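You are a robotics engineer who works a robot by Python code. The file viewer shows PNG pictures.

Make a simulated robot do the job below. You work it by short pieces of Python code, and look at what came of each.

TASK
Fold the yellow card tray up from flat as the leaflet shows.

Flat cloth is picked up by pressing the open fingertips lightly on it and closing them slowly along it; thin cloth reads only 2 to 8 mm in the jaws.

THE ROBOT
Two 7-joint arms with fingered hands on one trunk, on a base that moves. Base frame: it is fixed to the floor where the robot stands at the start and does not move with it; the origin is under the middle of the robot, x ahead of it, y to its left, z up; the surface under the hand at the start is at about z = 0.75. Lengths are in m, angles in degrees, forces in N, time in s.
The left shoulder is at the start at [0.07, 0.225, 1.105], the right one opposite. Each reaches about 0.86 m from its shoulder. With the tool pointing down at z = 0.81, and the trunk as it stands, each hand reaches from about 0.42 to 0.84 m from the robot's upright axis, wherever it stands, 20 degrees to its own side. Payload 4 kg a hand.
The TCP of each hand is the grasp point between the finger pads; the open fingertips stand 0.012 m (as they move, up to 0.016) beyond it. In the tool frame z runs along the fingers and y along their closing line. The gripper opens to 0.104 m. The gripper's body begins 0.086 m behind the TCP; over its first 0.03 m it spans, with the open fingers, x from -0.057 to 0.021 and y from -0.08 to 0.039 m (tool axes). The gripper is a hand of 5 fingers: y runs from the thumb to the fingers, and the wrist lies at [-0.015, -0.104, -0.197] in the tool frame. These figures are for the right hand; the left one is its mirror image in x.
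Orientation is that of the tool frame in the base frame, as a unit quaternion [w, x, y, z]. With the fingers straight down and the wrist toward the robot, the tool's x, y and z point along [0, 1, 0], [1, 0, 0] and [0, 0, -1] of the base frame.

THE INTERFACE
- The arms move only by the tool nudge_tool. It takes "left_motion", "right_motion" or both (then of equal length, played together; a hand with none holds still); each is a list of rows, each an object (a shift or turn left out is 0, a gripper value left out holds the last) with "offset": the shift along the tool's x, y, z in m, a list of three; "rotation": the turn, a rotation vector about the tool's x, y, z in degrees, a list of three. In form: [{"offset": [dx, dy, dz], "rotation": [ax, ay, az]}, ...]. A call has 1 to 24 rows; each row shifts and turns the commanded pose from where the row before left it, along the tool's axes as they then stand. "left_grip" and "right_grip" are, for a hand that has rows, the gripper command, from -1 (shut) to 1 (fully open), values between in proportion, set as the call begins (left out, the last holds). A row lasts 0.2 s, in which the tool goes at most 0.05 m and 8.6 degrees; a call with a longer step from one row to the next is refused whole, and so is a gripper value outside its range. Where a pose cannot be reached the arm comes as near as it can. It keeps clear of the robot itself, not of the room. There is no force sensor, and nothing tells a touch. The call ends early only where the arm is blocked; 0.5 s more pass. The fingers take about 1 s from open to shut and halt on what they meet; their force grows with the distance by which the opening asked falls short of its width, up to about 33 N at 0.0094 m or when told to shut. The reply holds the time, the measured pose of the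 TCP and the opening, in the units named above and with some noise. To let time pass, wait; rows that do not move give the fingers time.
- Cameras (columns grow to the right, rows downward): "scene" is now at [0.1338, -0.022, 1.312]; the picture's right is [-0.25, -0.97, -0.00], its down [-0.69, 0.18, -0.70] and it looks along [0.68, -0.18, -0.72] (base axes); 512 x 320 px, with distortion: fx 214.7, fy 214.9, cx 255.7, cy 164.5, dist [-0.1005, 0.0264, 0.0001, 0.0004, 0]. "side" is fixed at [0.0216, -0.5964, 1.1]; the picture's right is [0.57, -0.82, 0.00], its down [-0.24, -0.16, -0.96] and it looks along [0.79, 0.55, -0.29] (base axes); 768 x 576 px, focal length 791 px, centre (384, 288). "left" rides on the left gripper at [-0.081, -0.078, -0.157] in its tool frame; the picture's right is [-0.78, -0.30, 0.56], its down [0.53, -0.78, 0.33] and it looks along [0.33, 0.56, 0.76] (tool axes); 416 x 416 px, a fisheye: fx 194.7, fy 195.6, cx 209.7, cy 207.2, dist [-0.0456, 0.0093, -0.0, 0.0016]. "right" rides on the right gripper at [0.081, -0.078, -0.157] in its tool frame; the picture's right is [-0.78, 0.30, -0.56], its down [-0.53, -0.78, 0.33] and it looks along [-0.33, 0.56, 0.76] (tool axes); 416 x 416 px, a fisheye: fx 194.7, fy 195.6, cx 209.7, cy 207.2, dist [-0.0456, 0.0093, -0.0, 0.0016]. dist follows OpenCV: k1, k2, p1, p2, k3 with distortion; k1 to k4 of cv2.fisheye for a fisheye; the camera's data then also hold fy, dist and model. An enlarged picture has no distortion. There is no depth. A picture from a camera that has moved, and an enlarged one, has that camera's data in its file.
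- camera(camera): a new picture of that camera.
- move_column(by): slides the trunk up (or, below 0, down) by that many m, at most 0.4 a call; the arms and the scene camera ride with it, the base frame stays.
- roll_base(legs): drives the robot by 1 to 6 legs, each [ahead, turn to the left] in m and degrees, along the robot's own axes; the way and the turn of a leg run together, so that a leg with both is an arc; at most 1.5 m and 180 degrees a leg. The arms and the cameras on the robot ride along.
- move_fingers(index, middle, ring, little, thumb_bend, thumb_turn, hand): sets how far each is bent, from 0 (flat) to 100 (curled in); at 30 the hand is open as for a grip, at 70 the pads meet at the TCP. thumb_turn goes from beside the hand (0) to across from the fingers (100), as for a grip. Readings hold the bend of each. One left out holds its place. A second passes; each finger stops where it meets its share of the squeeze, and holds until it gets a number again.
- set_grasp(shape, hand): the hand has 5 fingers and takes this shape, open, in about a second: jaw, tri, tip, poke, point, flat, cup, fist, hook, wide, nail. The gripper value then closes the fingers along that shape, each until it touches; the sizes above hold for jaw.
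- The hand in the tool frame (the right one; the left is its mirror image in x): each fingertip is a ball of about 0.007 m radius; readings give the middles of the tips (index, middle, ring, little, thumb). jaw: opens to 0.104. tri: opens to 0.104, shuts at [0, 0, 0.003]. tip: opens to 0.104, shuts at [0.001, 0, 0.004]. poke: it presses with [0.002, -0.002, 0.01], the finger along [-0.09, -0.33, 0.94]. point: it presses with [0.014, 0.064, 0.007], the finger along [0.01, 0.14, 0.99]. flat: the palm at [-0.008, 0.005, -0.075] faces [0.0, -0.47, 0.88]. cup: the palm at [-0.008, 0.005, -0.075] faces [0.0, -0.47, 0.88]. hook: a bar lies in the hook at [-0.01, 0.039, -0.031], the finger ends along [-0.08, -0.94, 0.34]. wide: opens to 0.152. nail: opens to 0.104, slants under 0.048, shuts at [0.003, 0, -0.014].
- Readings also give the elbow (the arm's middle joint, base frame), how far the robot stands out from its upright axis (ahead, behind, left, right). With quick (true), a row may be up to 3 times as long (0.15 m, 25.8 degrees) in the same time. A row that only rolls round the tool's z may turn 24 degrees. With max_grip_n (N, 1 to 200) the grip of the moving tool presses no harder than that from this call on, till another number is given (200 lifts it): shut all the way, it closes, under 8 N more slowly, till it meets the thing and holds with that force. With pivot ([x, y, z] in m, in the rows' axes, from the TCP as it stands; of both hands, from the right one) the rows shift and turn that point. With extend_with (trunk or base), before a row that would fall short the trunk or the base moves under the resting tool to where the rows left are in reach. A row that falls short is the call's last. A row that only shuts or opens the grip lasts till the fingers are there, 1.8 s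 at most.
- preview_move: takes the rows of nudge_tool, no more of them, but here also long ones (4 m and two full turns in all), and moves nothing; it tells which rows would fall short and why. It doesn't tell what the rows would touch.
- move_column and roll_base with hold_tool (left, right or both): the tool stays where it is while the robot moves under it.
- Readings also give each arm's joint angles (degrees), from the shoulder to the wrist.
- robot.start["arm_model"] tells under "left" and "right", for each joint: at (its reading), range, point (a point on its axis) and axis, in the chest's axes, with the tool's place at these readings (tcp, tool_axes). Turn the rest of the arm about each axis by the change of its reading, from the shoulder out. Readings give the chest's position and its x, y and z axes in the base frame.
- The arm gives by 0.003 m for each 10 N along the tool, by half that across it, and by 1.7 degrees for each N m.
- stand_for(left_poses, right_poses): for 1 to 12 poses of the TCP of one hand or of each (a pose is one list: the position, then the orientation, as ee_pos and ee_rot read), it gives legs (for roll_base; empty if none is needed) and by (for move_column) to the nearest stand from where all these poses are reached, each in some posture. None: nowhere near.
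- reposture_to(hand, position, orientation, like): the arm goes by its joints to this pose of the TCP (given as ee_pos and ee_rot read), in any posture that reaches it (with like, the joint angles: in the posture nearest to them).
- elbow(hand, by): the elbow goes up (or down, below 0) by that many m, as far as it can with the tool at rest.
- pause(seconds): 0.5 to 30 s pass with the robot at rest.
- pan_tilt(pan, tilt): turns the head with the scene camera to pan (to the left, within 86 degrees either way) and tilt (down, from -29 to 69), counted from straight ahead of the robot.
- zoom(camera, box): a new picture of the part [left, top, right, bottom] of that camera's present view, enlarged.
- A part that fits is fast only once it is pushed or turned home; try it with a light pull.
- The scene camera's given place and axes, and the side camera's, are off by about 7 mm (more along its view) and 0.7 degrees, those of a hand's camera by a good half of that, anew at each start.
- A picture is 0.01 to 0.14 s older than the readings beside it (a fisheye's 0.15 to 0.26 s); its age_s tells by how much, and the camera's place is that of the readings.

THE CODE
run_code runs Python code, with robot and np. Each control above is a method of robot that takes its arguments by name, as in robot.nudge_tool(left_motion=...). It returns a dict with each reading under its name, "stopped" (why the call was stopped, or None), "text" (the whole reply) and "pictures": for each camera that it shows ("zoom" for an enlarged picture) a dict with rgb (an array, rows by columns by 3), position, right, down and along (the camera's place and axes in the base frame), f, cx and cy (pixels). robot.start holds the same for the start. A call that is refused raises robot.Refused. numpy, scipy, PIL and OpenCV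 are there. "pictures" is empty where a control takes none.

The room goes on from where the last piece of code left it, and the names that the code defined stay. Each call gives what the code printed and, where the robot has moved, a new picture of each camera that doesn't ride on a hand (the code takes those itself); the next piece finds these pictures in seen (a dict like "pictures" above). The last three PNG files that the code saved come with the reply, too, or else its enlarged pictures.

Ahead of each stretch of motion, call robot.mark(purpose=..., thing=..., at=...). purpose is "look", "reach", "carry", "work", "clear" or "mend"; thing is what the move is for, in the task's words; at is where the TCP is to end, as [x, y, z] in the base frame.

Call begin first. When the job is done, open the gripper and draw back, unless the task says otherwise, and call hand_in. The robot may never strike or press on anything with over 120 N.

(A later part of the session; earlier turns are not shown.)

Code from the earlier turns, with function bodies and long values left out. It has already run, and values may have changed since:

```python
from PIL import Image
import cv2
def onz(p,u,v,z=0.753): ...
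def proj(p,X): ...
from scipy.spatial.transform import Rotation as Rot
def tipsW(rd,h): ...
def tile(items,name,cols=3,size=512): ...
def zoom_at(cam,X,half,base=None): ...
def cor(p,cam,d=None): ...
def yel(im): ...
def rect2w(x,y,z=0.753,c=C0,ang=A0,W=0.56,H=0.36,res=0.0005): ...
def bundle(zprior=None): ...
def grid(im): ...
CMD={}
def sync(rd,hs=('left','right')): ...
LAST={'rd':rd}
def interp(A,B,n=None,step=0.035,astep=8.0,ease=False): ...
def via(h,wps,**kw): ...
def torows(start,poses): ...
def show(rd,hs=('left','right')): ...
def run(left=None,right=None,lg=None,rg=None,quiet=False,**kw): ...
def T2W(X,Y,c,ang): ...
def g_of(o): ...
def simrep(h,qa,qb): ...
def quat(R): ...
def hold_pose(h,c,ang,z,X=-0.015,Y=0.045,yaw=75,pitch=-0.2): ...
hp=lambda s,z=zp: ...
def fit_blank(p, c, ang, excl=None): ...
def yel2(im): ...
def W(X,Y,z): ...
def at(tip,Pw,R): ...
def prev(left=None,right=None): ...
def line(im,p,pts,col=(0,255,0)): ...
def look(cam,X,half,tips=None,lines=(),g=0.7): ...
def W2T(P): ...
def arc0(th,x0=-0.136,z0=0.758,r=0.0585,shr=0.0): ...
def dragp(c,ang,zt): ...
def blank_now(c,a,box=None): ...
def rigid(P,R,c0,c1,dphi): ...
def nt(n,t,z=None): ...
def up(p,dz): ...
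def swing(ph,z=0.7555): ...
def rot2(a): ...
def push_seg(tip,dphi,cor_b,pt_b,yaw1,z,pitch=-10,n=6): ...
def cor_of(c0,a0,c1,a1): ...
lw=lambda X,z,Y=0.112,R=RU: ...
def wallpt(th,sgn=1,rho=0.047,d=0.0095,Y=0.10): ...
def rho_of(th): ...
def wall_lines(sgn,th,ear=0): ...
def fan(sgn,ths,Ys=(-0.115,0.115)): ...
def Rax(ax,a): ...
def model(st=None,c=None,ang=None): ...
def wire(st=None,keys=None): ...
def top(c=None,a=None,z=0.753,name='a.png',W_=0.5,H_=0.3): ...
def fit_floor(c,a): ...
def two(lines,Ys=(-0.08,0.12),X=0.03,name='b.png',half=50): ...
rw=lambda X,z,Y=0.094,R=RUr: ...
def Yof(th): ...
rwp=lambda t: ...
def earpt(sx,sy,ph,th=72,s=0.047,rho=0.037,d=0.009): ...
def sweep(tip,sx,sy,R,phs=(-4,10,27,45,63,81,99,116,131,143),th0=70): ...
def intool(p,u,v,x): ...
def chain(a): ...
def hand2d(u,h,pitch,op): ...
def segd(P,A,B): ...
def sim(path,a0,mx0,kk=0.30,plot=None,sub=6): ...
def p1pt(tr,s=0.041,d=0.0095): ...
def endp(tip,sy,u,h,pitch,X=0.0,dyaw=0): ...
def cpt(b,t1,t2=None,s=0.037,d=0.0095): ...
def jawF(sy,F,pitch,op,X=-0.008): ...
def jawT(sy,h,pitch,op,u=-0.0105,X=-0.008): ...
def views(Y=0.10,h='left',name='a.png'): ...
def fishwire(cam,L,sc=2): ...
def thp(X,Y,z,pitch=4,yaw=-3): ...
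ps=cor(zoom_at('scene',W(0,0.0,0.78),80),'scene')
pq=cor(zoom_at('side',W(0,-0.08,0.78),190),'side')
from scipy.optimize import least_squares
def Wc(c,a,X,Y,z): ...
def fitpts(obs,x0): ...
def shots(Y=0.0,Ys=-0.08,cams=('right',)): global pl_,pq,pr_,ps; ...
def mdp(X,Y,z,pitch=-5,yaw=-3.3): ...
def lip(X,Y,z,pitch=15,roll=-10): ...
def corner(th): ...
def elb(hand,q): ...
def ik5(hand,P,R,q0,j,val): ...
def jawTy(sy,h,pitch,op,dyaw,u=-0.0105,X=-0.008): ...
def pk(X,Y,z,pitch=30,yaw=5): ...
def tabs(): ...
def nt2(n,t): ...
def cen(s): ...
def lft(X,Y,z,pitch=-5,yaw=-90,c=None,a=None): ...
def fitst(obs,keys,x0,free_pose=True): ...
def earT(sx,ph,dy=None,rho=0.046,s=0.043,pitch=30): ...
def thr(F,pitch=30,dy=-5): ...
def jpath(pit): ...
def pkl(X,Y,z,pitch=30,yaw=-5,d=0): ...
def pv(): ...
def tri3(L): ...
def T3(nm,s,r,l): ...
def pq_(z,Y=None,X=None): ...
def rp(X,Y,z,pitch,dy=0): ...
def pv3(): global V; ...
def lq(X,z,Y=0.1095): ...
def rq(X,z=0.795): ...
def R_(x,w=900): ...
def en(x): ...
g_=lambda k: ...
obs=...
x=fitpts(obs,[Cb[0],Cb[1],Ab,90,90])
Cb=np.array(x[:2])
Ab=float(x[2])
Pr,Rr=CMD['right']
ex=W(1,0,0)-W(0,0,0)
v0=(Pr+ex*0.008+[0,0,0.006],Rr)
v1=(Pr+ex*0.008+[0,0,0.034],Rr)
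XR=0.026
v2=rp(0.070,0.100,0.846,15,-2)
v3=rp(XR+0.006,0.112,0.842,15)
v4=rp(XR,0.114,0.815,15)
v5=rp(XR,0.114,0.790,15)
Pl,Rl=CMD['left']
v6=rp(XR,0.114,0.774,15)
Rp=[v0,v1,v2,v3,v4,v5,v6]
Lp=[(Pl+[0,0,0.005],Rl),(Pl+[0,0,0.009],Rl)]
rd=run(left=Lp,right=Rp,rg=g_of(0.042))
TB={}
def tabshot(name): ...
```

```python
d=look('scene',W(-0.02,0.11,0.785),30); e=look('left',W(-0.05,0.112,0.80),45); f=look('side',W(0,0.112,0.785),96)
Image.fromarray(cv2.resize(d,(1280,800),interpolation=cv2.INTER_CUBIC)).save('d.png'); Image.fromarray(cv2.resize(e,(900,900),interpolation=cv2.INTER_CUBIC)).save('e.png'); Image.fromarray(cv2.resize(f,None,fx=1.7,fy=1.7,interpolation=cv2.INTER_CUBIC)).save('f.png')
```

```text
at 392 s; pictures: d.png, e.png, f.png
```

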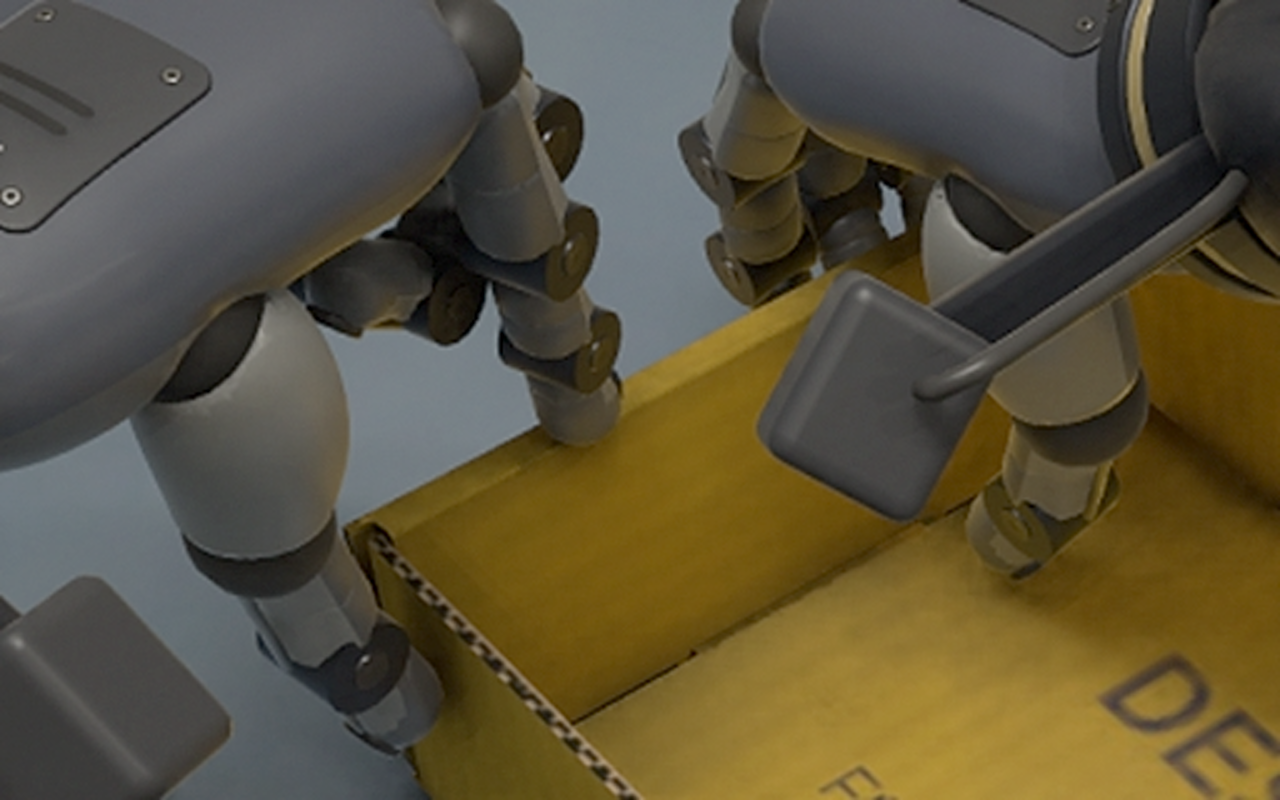

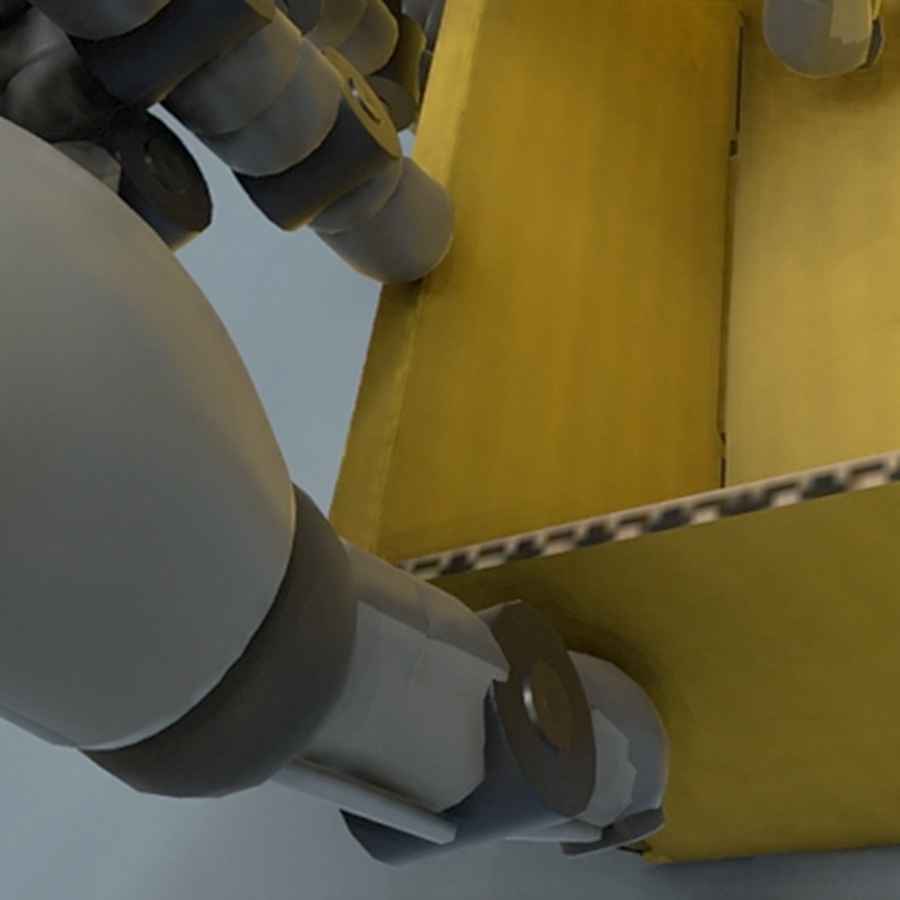

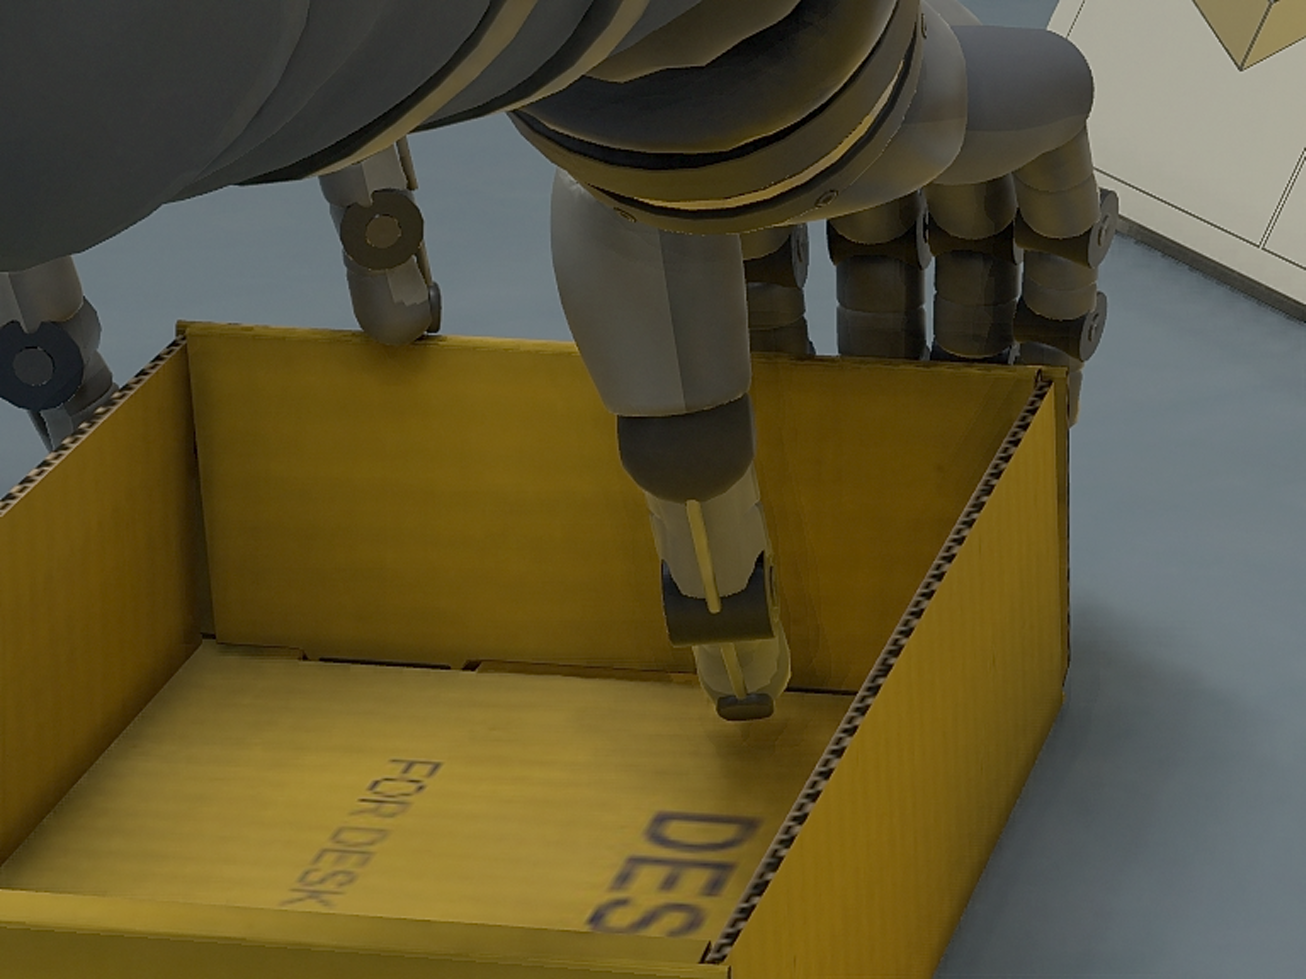

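```python
def tabshot(name):
    b=look('right',W(-0.04,0.110,0.753),24); pb_=LAST['right']; a=look('side',W(-0.04,0.110,0.753),22); pa_=LAST['side']; f=look('side',W(0,0.112,0.785),96); d=look('scene',W(-0.05,0.11,0.79),18)
    TB[name]=(b,a,pb_,pa_)
    tile([en(cv2.resize(b,(900,900),interpolation=cv2.INTER_CUBIC)),en(cv2.resize(a,(1200,900),interpolation=cv2.INTER_CUBIC)[:,50:950])],'a.png',2)
    Image.fromarray(cv2.resize(f,None,fx=1.7,fy=1.7,interpolation=cv2.INTER_CUBIC)).save('b.png')
    Image.fromarray(cv2.resize(d,(1024,640),interpolation=cv2.INTER_CUBIC)).save('c.png')
r1=rp(XR,0.1150,0.772,15)
robot.mark(purpose='work',thing='first inner wall of the yellow card tray, pressed out against the ears',at=[float(v) for v in r1[0]])
rd=run(right=[r1]*7,rg=-1,max_grip_n=200); show(rd,['left'])
print(np.round(W2T(tipsW(rd,'left'))[[0,4]],4)); print(np.round(W2T(tipsW(rd,'right')),4))
tabshot('pinch')
```

```text
right pos [ 0.6929 -0.0619  0.7741] err mm [-1.8 -2.  -0.8] rot err [-0.3  0.1 -0.2] open 0.0017 bend [70.0, 70.0, 71.0, 71.0, 65.0, 100.0]
   q [71.2, -8.8, -85.0, 33.3, 79.7, -27.2, -8.6] tips [[0.0058, 0.006, 0.0035], [-0.0101, 0.005, 0.0042], [-0.0267, 0.0049, 0.0], [-0.0423, 0.0058, -0.0112], [0.0021, -0.0125, 0.0025]]
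t 393.6 stopped None
left pos [0.6615 0.0006 0.8194] err mm [ 1.   0.4 -0.5] rot err [-0.   0.3  0.3] open 0.0428 bend [70.0, 93.0, 95.0, 96.0, 36.0, 98.0]
   q [48.9, 52.3, -61.1, 94.4, 47.0, -23.2, 21.2] tips [[-0.0018, 0.0035, 0.0042], [0.0085, -0.0034, -0.0469], [0.0252, -0.0069, -0.0547], [0.0378, -0.0077, -0.062], [-0.0019, -0.0542, 0.0026]]
t 393.6 stopped None
[[-0.0376  0.1107  0.8173]
 [-0.0877  0.0974  0.7918]]
[[0.0212 0.1184 0.7722]
 [0.0371 0.1176 0.7714]
 [0.0537 0.1164 0.7755]
 [0.0692 0.1144 0.7866]
 [0.0249 0.1003 0.7685]]
at 394 s; pictures: scene, side, a.png, b.png, c.png
```

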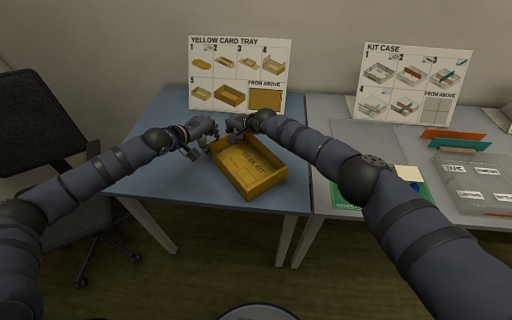

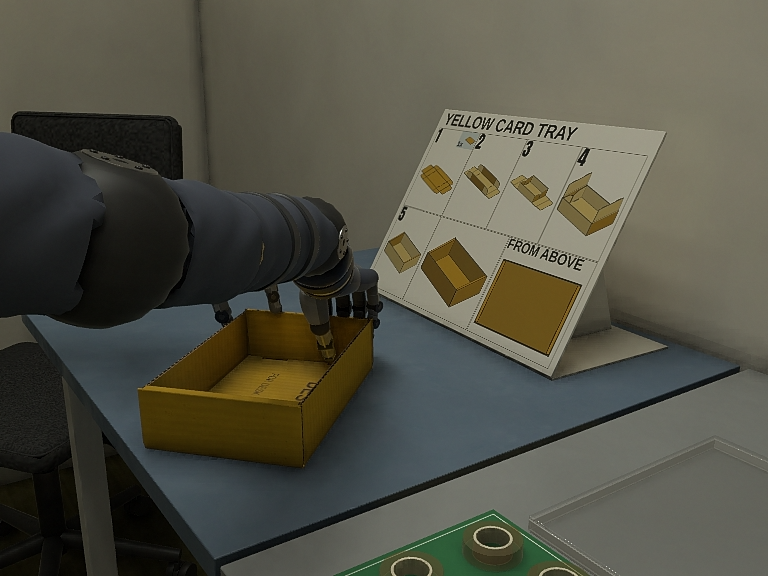

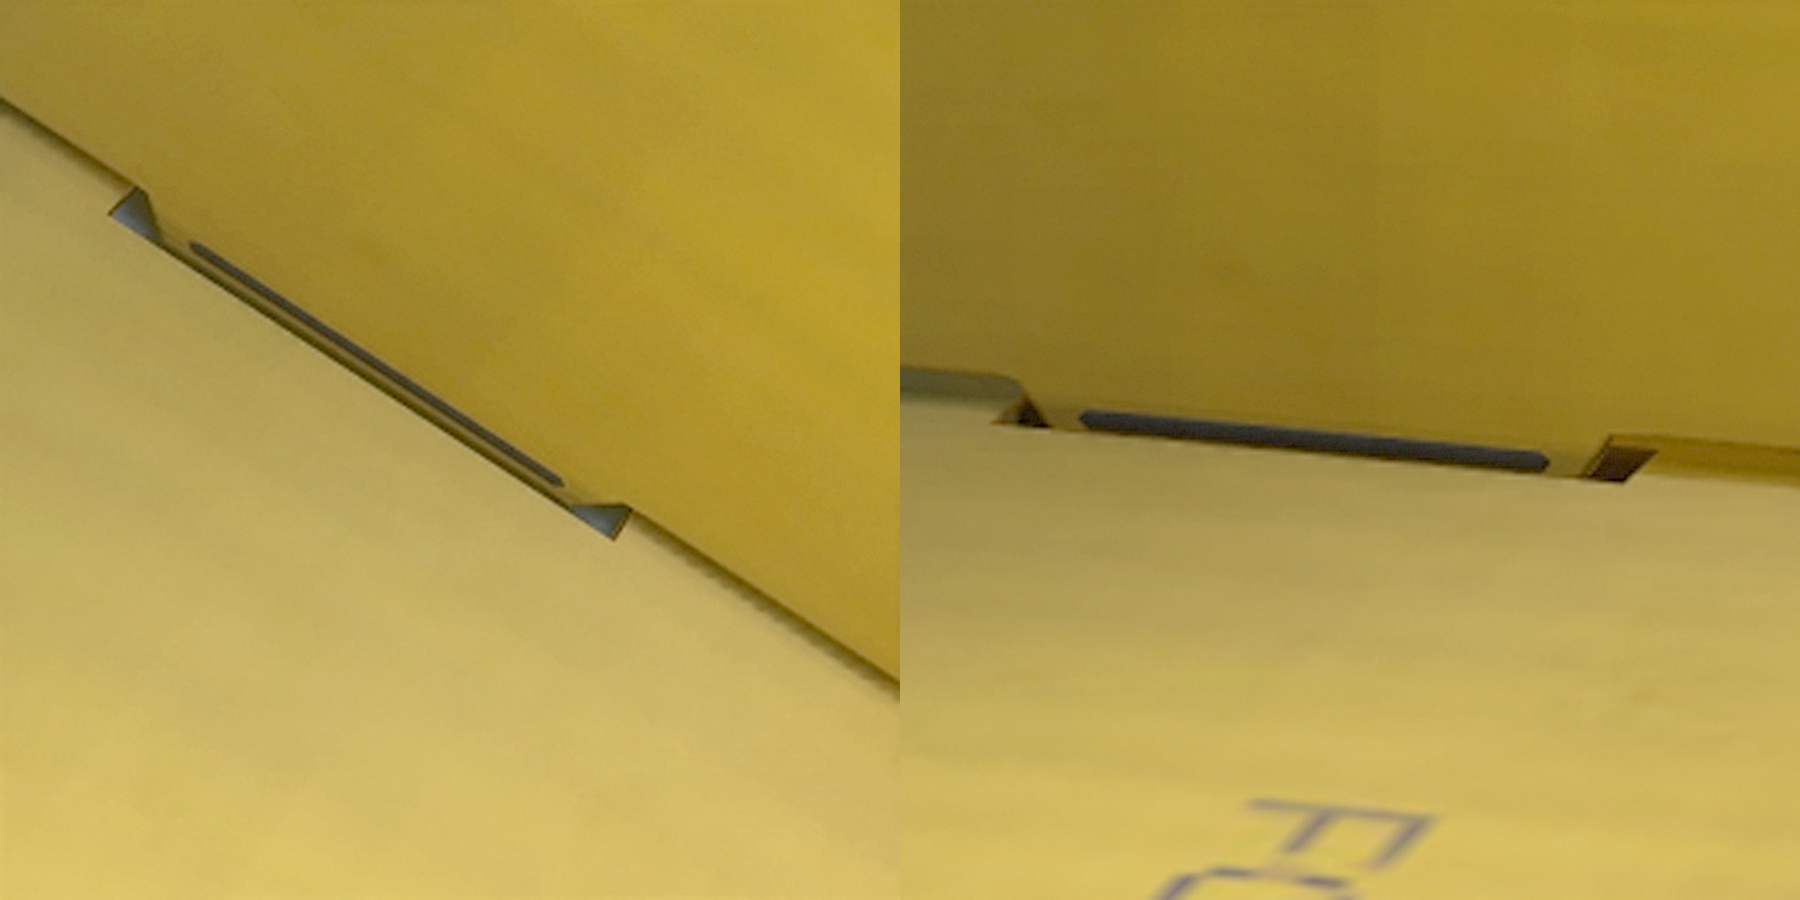

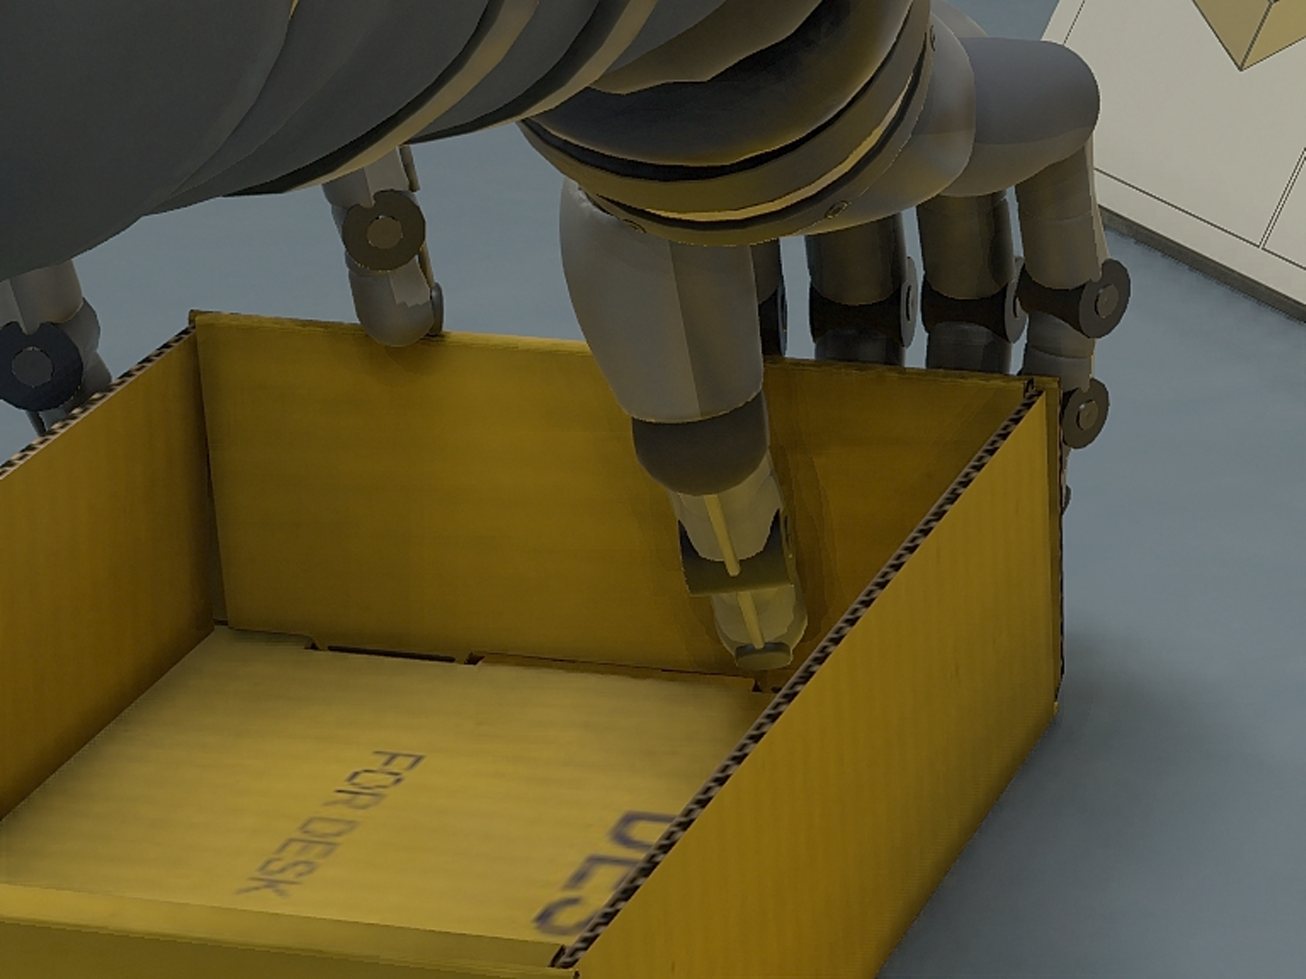

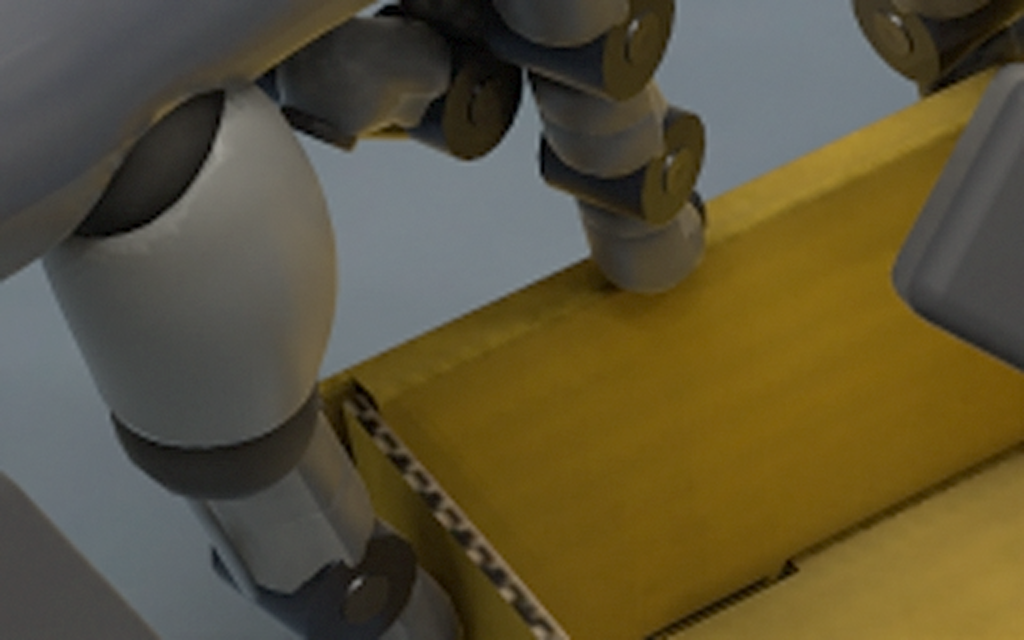

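```python
V={}
a=look('scene',W(-0.05,0.113,0.812),12); V['scene']=LAST['scene']; b=look('right',W(-0.05,0.113,0.812),36); V['right']=LAST['right']; c=look('left',W(-0.05,0.113,0.815),30); V['left']=LAST['left']; d=look('side',W(-0.05,0.113,0.812),30); V['side']=LAST['side']
Image.fromarray(cv2.resize(a,None,fx=2,fy=2,interpolation=cv2.INTER_CUBIC)).save('a.png')
tile([cv2.resize(b,(832,832),interpolation=cv2.INTER_CUBIC),cv2.resize(c,(832,832),interpolation=cv2.INTER_CUBIC)],'b.png',2)
Image.fromarray(d).save('c.png')
```

```text
at 394 s; pictures: a.png, b.png, c.png
```

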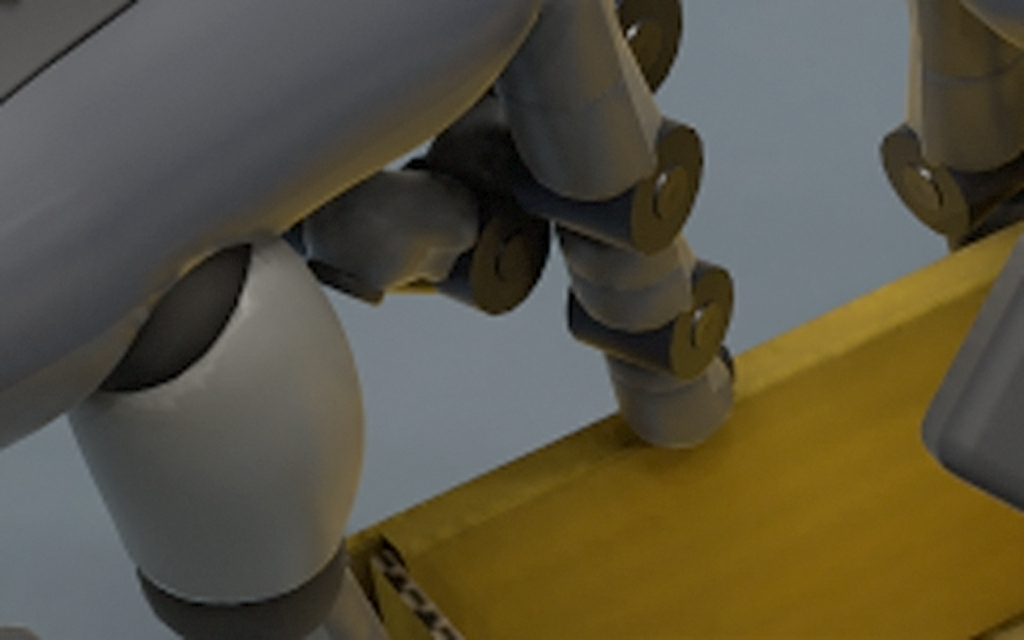

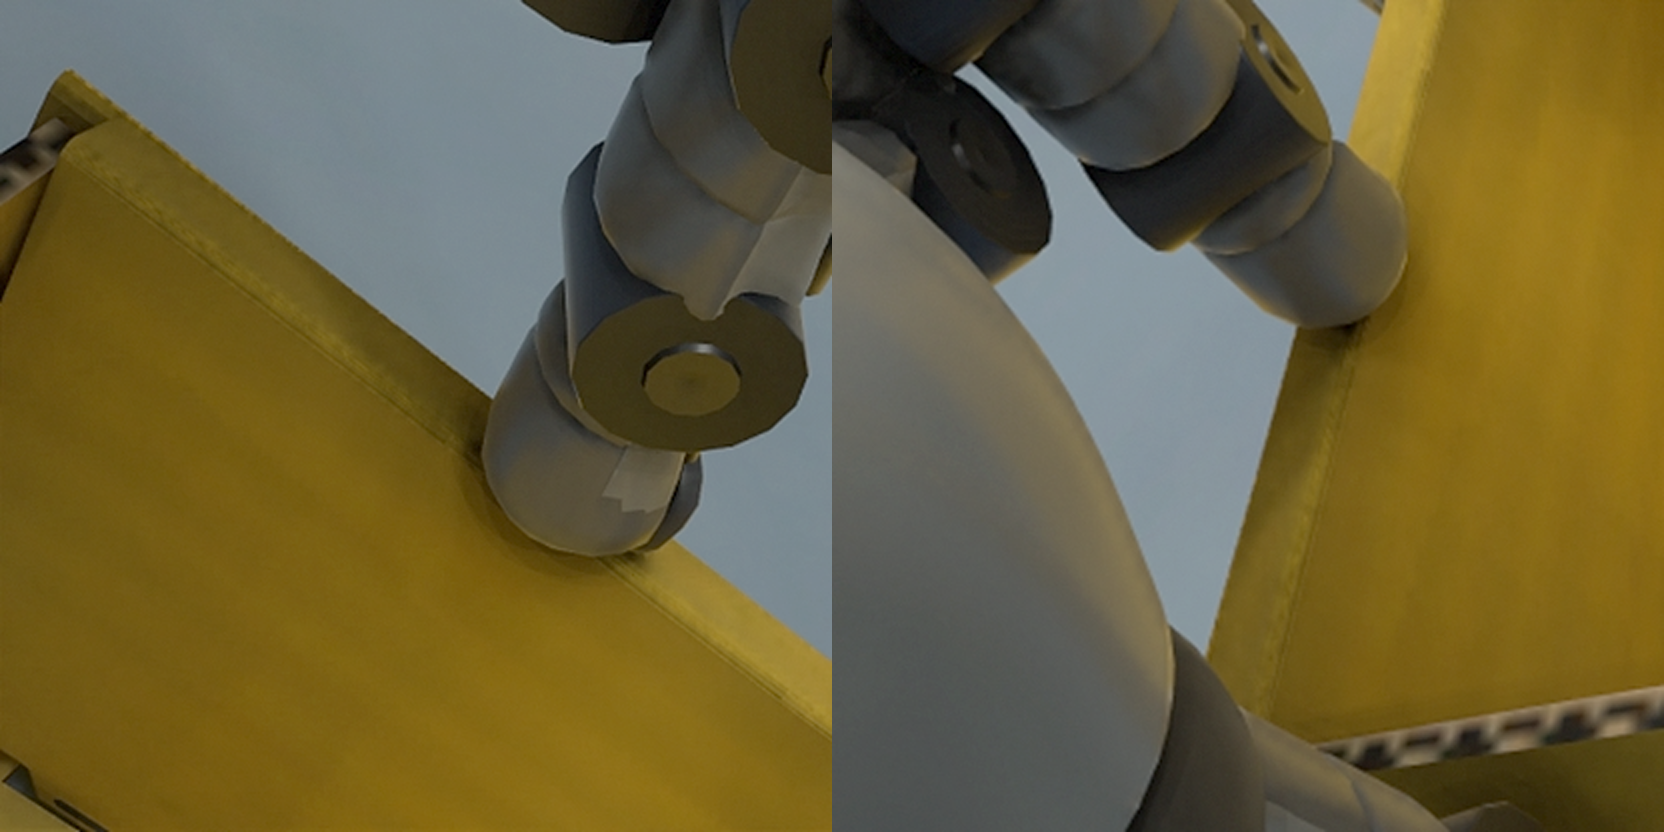

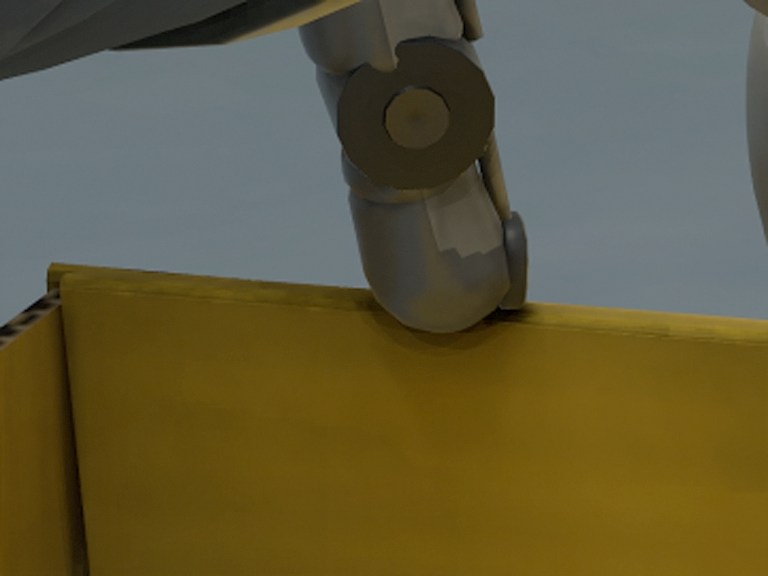

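```python
f_,r2=tri3([(V['scene'],(337.5,195)),(V['right'],(288.5,230)),(V['left'],(246.5,122.5)),(V['side'],(440,262))])
e,r1_=tri3([(V['scene'],(199,275)),(V['right'],(34,73)),(V['side'],(63,282))])
print('edge',W2T(e).round(4),r1_,'tip',W2T(f_).round(4),r2)
dirs=[]
for cam,a_,b_ in (('scene',(199,275),(450,152)),('right',(34,73),(416,363)),('left',((1268-832)/2,670/2),((1430-832)/2,0))):
    A=np.ravel(onz(V[cam],*a_,e[2]));B=np.ravel(onz(V[cam],*b_,e[2])); d=B-A; dirs.append(np.degrees(np.arctan2(d[1],d[0]))); print(cam,dirs[-1]-Ab,np.linalg.norm(d))
an=np.mean(dirs); ex=np.array([np.cos(np.radians(an)),np.sin(np.radians(an)),0]); ey=np.array([-ex[1],ex[0],0])
print('tip rel edge: along',(f_-e)@ex,'out',(f_-e)@ey,'up',f_[2]-e[2])
```

```text
edge [[-0.0569  0.0023  0.901 ]] [ 63.2 -11.8  12.9   2.8 -23.5 -48.5] tip [[-0.0381  0.1133  0.8182]] [-0.3  0.9  0.8  1.1 -1.  -0.2 -0.6 -0.2]
scene -3.5233616860736205 0.05770864241955918
right -4.347945705017047 0.0008615743773313373
left -3.0511938337214204 0.0123711336246311
tip rel edge: along 0.011729853043877277 out 0.11203175527085871 up -0.0827907654455925
at 394 s; pictures: none, as the robot has not moved
```

```python
def tri3(L,P0=None):
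    def res(P): return np.concatenate([(proj(p,P)[0]-np.array(uv))*np.linalg.norm(P-p['position'])/p['f']*1000 for p,uv in L])
    r=least_squares(res,W(-0.05,0.11,0.815) if P0 is None else P0,x_scale=0.01); return r.x,r.fun.round(1)
e,r1_=tri3([(V['scene'],(199,275)),(V['right'],(34,73)),(V['side'],(63,282))])
print('edge',W2T(e).round(4),r1_,'tip',W2T(f_).round(4),r2)
dirs=[]
for cam,a_,b_ in (('scene',(199,275),(450,152)),('right',(34,73),(416,358)),('left',((1268-832)/2,670/2),((1430-832)/2,0))):
    A=np.ravel(onz(V[cam],*a_,e[2]));B=np.ravel(onz(V[cam],*b_,e[2])); d=B-A; dirs.append(np.degrees(np.arctan2(d[1],d[0]))); print(cam,dirs[-1]-Ab,np.linalg.norm(d),W2T(A).round(4))
an=np.mean(dirs); ex=np.array([np.cos(np.radians(an)),np.sin(np.radians(an)),0]); ey=np.array([-ex[1],ex[0],0])
print('tip rel edge: along',(f_-e)@ex,'out',(f_-e)@ey,'up',f_[2]-e[2])
```

```text
edge [[-0.0757  0.1174  0.8132]] [-0.3  0.7  1.4  0.4 -1.2 -0.2] tip [[-0.0381  0.1133  0.8182]] [-0.3  0.9  0.8  1.1 -1.  -0.2 -0.6 -0.2]
scene -3.523361686073578 0.0701311554895676 [[-0.0749  0.118   0.8132]]
right -3.493078381779121 0.0636991230392301 [[-0.0766  0.1167  0.8132]]
left -3.0511938337213493 0.06311899694885661 [[-0.0714  0.114   0.8132]]
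tip rel edge: along 0.03774757062311196 out -0.0018346173749434764 up 0.005046767693146048
at 394 s; pictures: none, as the robot has not moved
```

```python
Pl,Rl=CMD['left']; Pl0=Pl+ey*0.0032; print(Pl)
pp=[(Pl0+[0,0,dz],Rl) for dz in (0.003,-0.001,-0.005,-0.009,-0.012,-0.014)]
cr=CMD['right']; pr2=[cr,cr,up(cr,-0.001),up(cr,-0.002),up(cr,-0.003),up(cr,-0.004)]
robot.mark(purpose='work',thing='top of the first inner wall, tabs home into their slots',at=[float(v) for v in pp[-1][0]])
rd=run(left=pp,right=pr2)
print(np.round(W2T(tipsW(rd,'left'))[[0,4]],4)); print(np.round(W2T(tipsW(rd,'right')),4))
tabshot('press')
```

```text
[0.6605 0.0002 0.8199]
left pos [0.6613 0.0036 0.8191] err mm [-2.2  2.1 13.2] rot err [-0.6 -0.6  0.2] open 0.04 bend [67.0, 93.0, 95.0, 96.0, 41.0, 98.0]
   q [48.2, 52.4, -61.0, 93.7, 47.0, -21.2, 20.6] tips [[-0.002, 0.0049, 0.0052], [0.0085, -0.0034, -0.0469], [0.0252, -0.0069, -0.0547], [0.0378, -0.0077, -0.062], [-0.0024, -0.0502, 0.0026]]
right pos [ 0.6934 -0.0638  0.774 ] err mm [-1.3 -3.9  3.1] rot err [-0.3 -0.3 -0.1] open 0.0008 bend [70.0, 71.0, 71.0, 71.0, 65.0, 100.0]
   q [70.8, -9.7, -84.0, 31.1, 81.0, -27.0, -11.4] tips [[0.0058, 0.006, 0.0035], [-0.0101, 0.005, 0.0042], [-0.0272, 0.0039, -0.0003], [-0.0443, 0.0044, -0.0122], [0.0021, -0.0125, 0.0025]]
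t 395.1 stopped None
[[-0.0386  0.112   0.8169]
 [-0.0865  0.0992  0.7926]]
[[0.0231 0.1181 0.7721]
 [0.039  0.1173 0.7713]
 [0.0561 0.115  0.7755]
 [0.0731 0.1123 0.7873]
 [0.0268 0.0999 0.7683]]
at 395 s; pictures: scene, side, a.png, b.png, c.png
```

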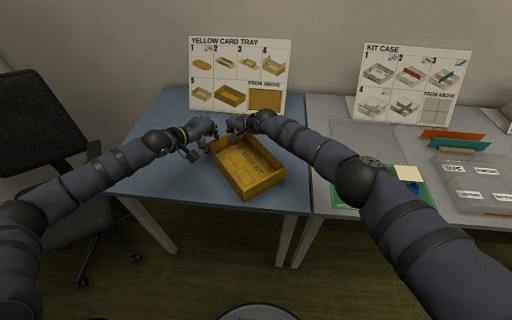

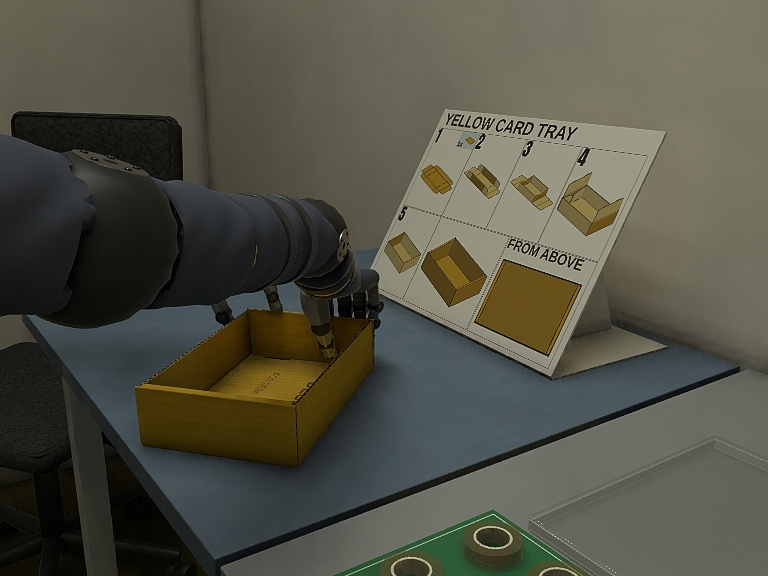

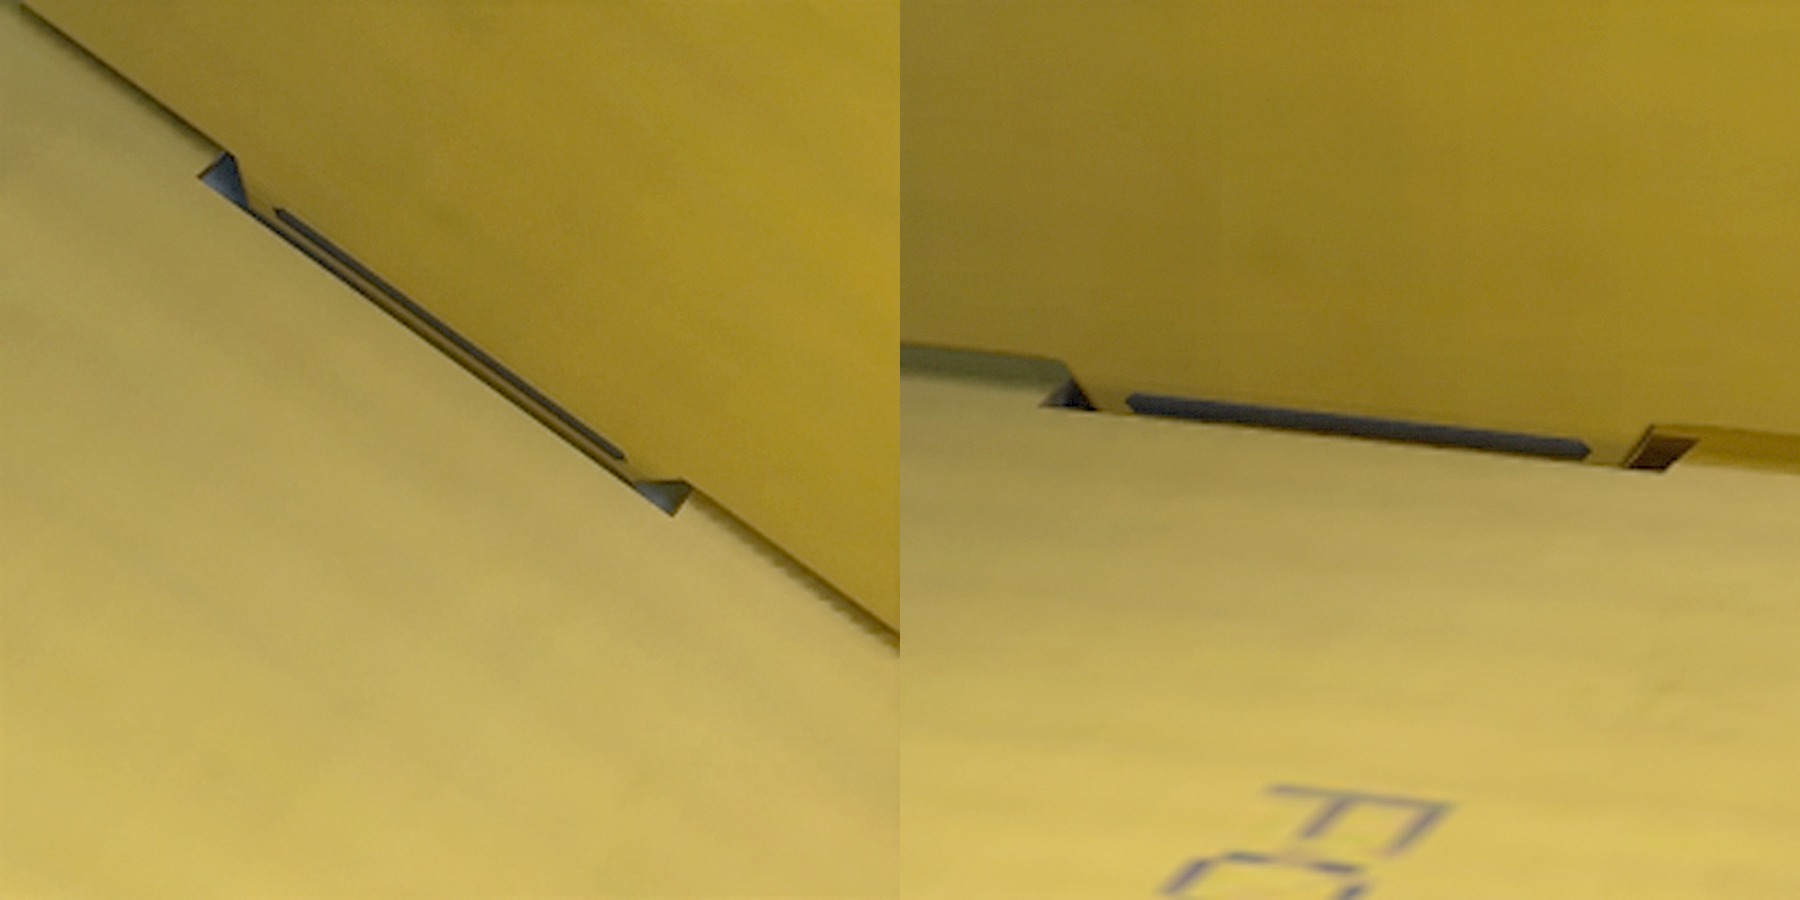

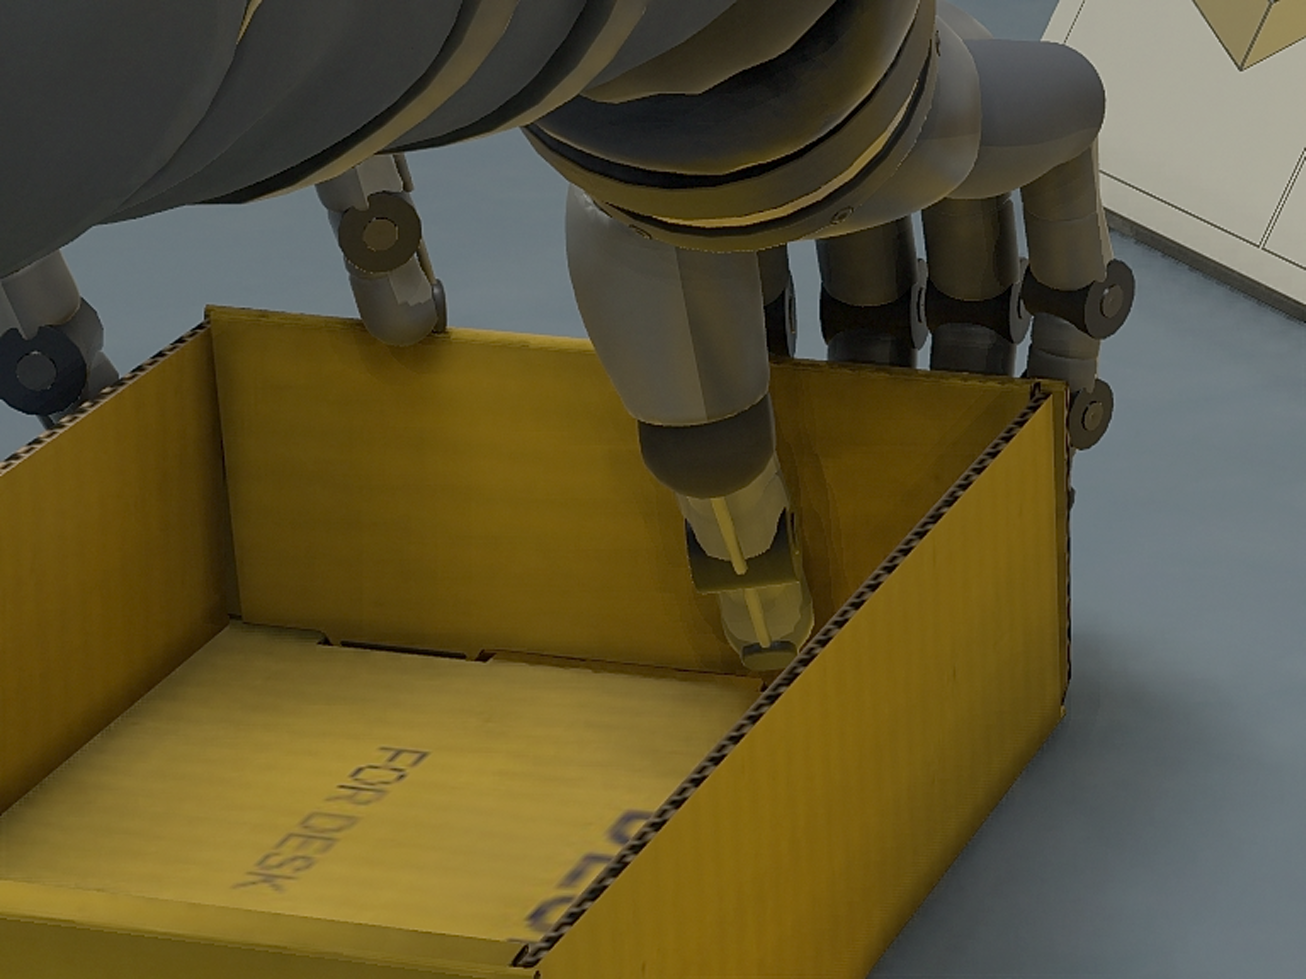

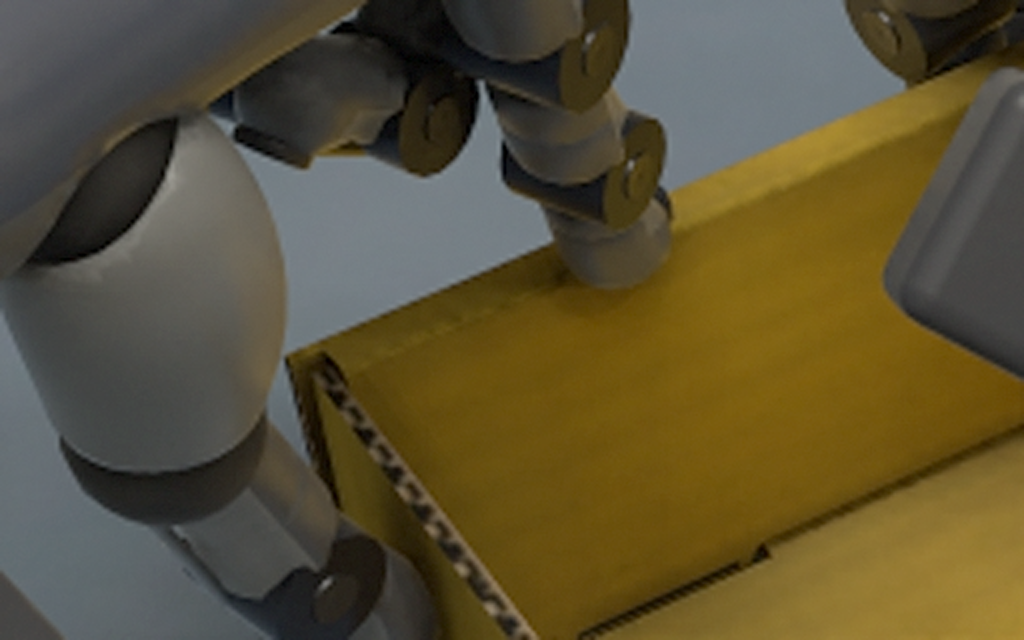

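```python
Pr,Rr=CMD['right']; C0=Pr+Rr@np.array([0,-0.003,0.003])
axw=ex/np.linalg.norm(ex)
def rollR(deg,dz=0.0):
    Q=Rot.from_rotvec(axw*np.radians(deg)).as_matrix(); return (C0+Q@(Pr-C0)+[0,0,dz],Q@Rr)
seq=[rollR(d_) for d_ in (1.5,3.5,5.5,7.5,9)]
print('tool z out',(seq[-1][1][:,2]@ey),(Rr[:,2]@ey))
if prev(right=seq):
    robot.mark(purpose='work',thing='first inner wall, tabs home into their slots',at=[float(v) for v in seq[-1][0]])
    rd=run(right=seq,max_grip_n=20); show(rd,['left'])
    print(np.round(W2T(tipsW(rd,'left'))[[0,4]],4)); print(np.round(W2T(tipsW(rd,'right')),4))
    tabshot('roll')
```

```text
tool z out 0.4062982849549637 0.25837522279256786
every row is in reach
right pos [ 0.6928 -0.0631  0.7748] err mm [-1.3 -3.   3.6] rot err [-0.6  1.  -0.5] open 0.0022 bend [68.0, 70.0, 70.0, 70.0, 65.0, 100.0]
   q [68.7, -3.9, -86.4, 41.2, 71.0, -17.6, 0.3] tips [[0.0101, 0.0078, 0.0038], [-0.01, 0.0059, 0.0041], [-0.0278, 0.0058, 0.001], [-0.0418, 0.0085, -0.0114], [0.0011, -0.0131, 0.0019]]
t 396.6 stopped None
left pos [0.6638 0.0022 0.8189] err mm [ 0.3  0.7 13. ] rot err [-0.9 -0.5  0.1] open 0.0428 bend [69.0, 93.0, 95.0, 96.0, 35.0, 97.0]
   q [48.2, 52.3, -60.9, 93.7, 47.0, -21.1, 20.7] tips [[-0.0022, 0.004, 0.004], [0.0085, -0.0034, -0.0469], [0.0252, -0.0069, -0.0547], [0.0378, -0.0077, -0.062], [-0.0022, -0.0539, 0.0025]]
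t 396.6 stopped None
[[-0.0376  0.1131  0.8173]
 [-0.0873  0.1003  0.7906]]
[[0.018  0.1199 0.7742]
 [0.0381 0.1181 0.7734]
 [0.0559 0.1166 0.7764]
 [0.0697 0.1141 0.7891]
 [0.0269 0.0998 0.7679]]
at 397 s; pictures: scene, side, a.png, b.png, c.png
```

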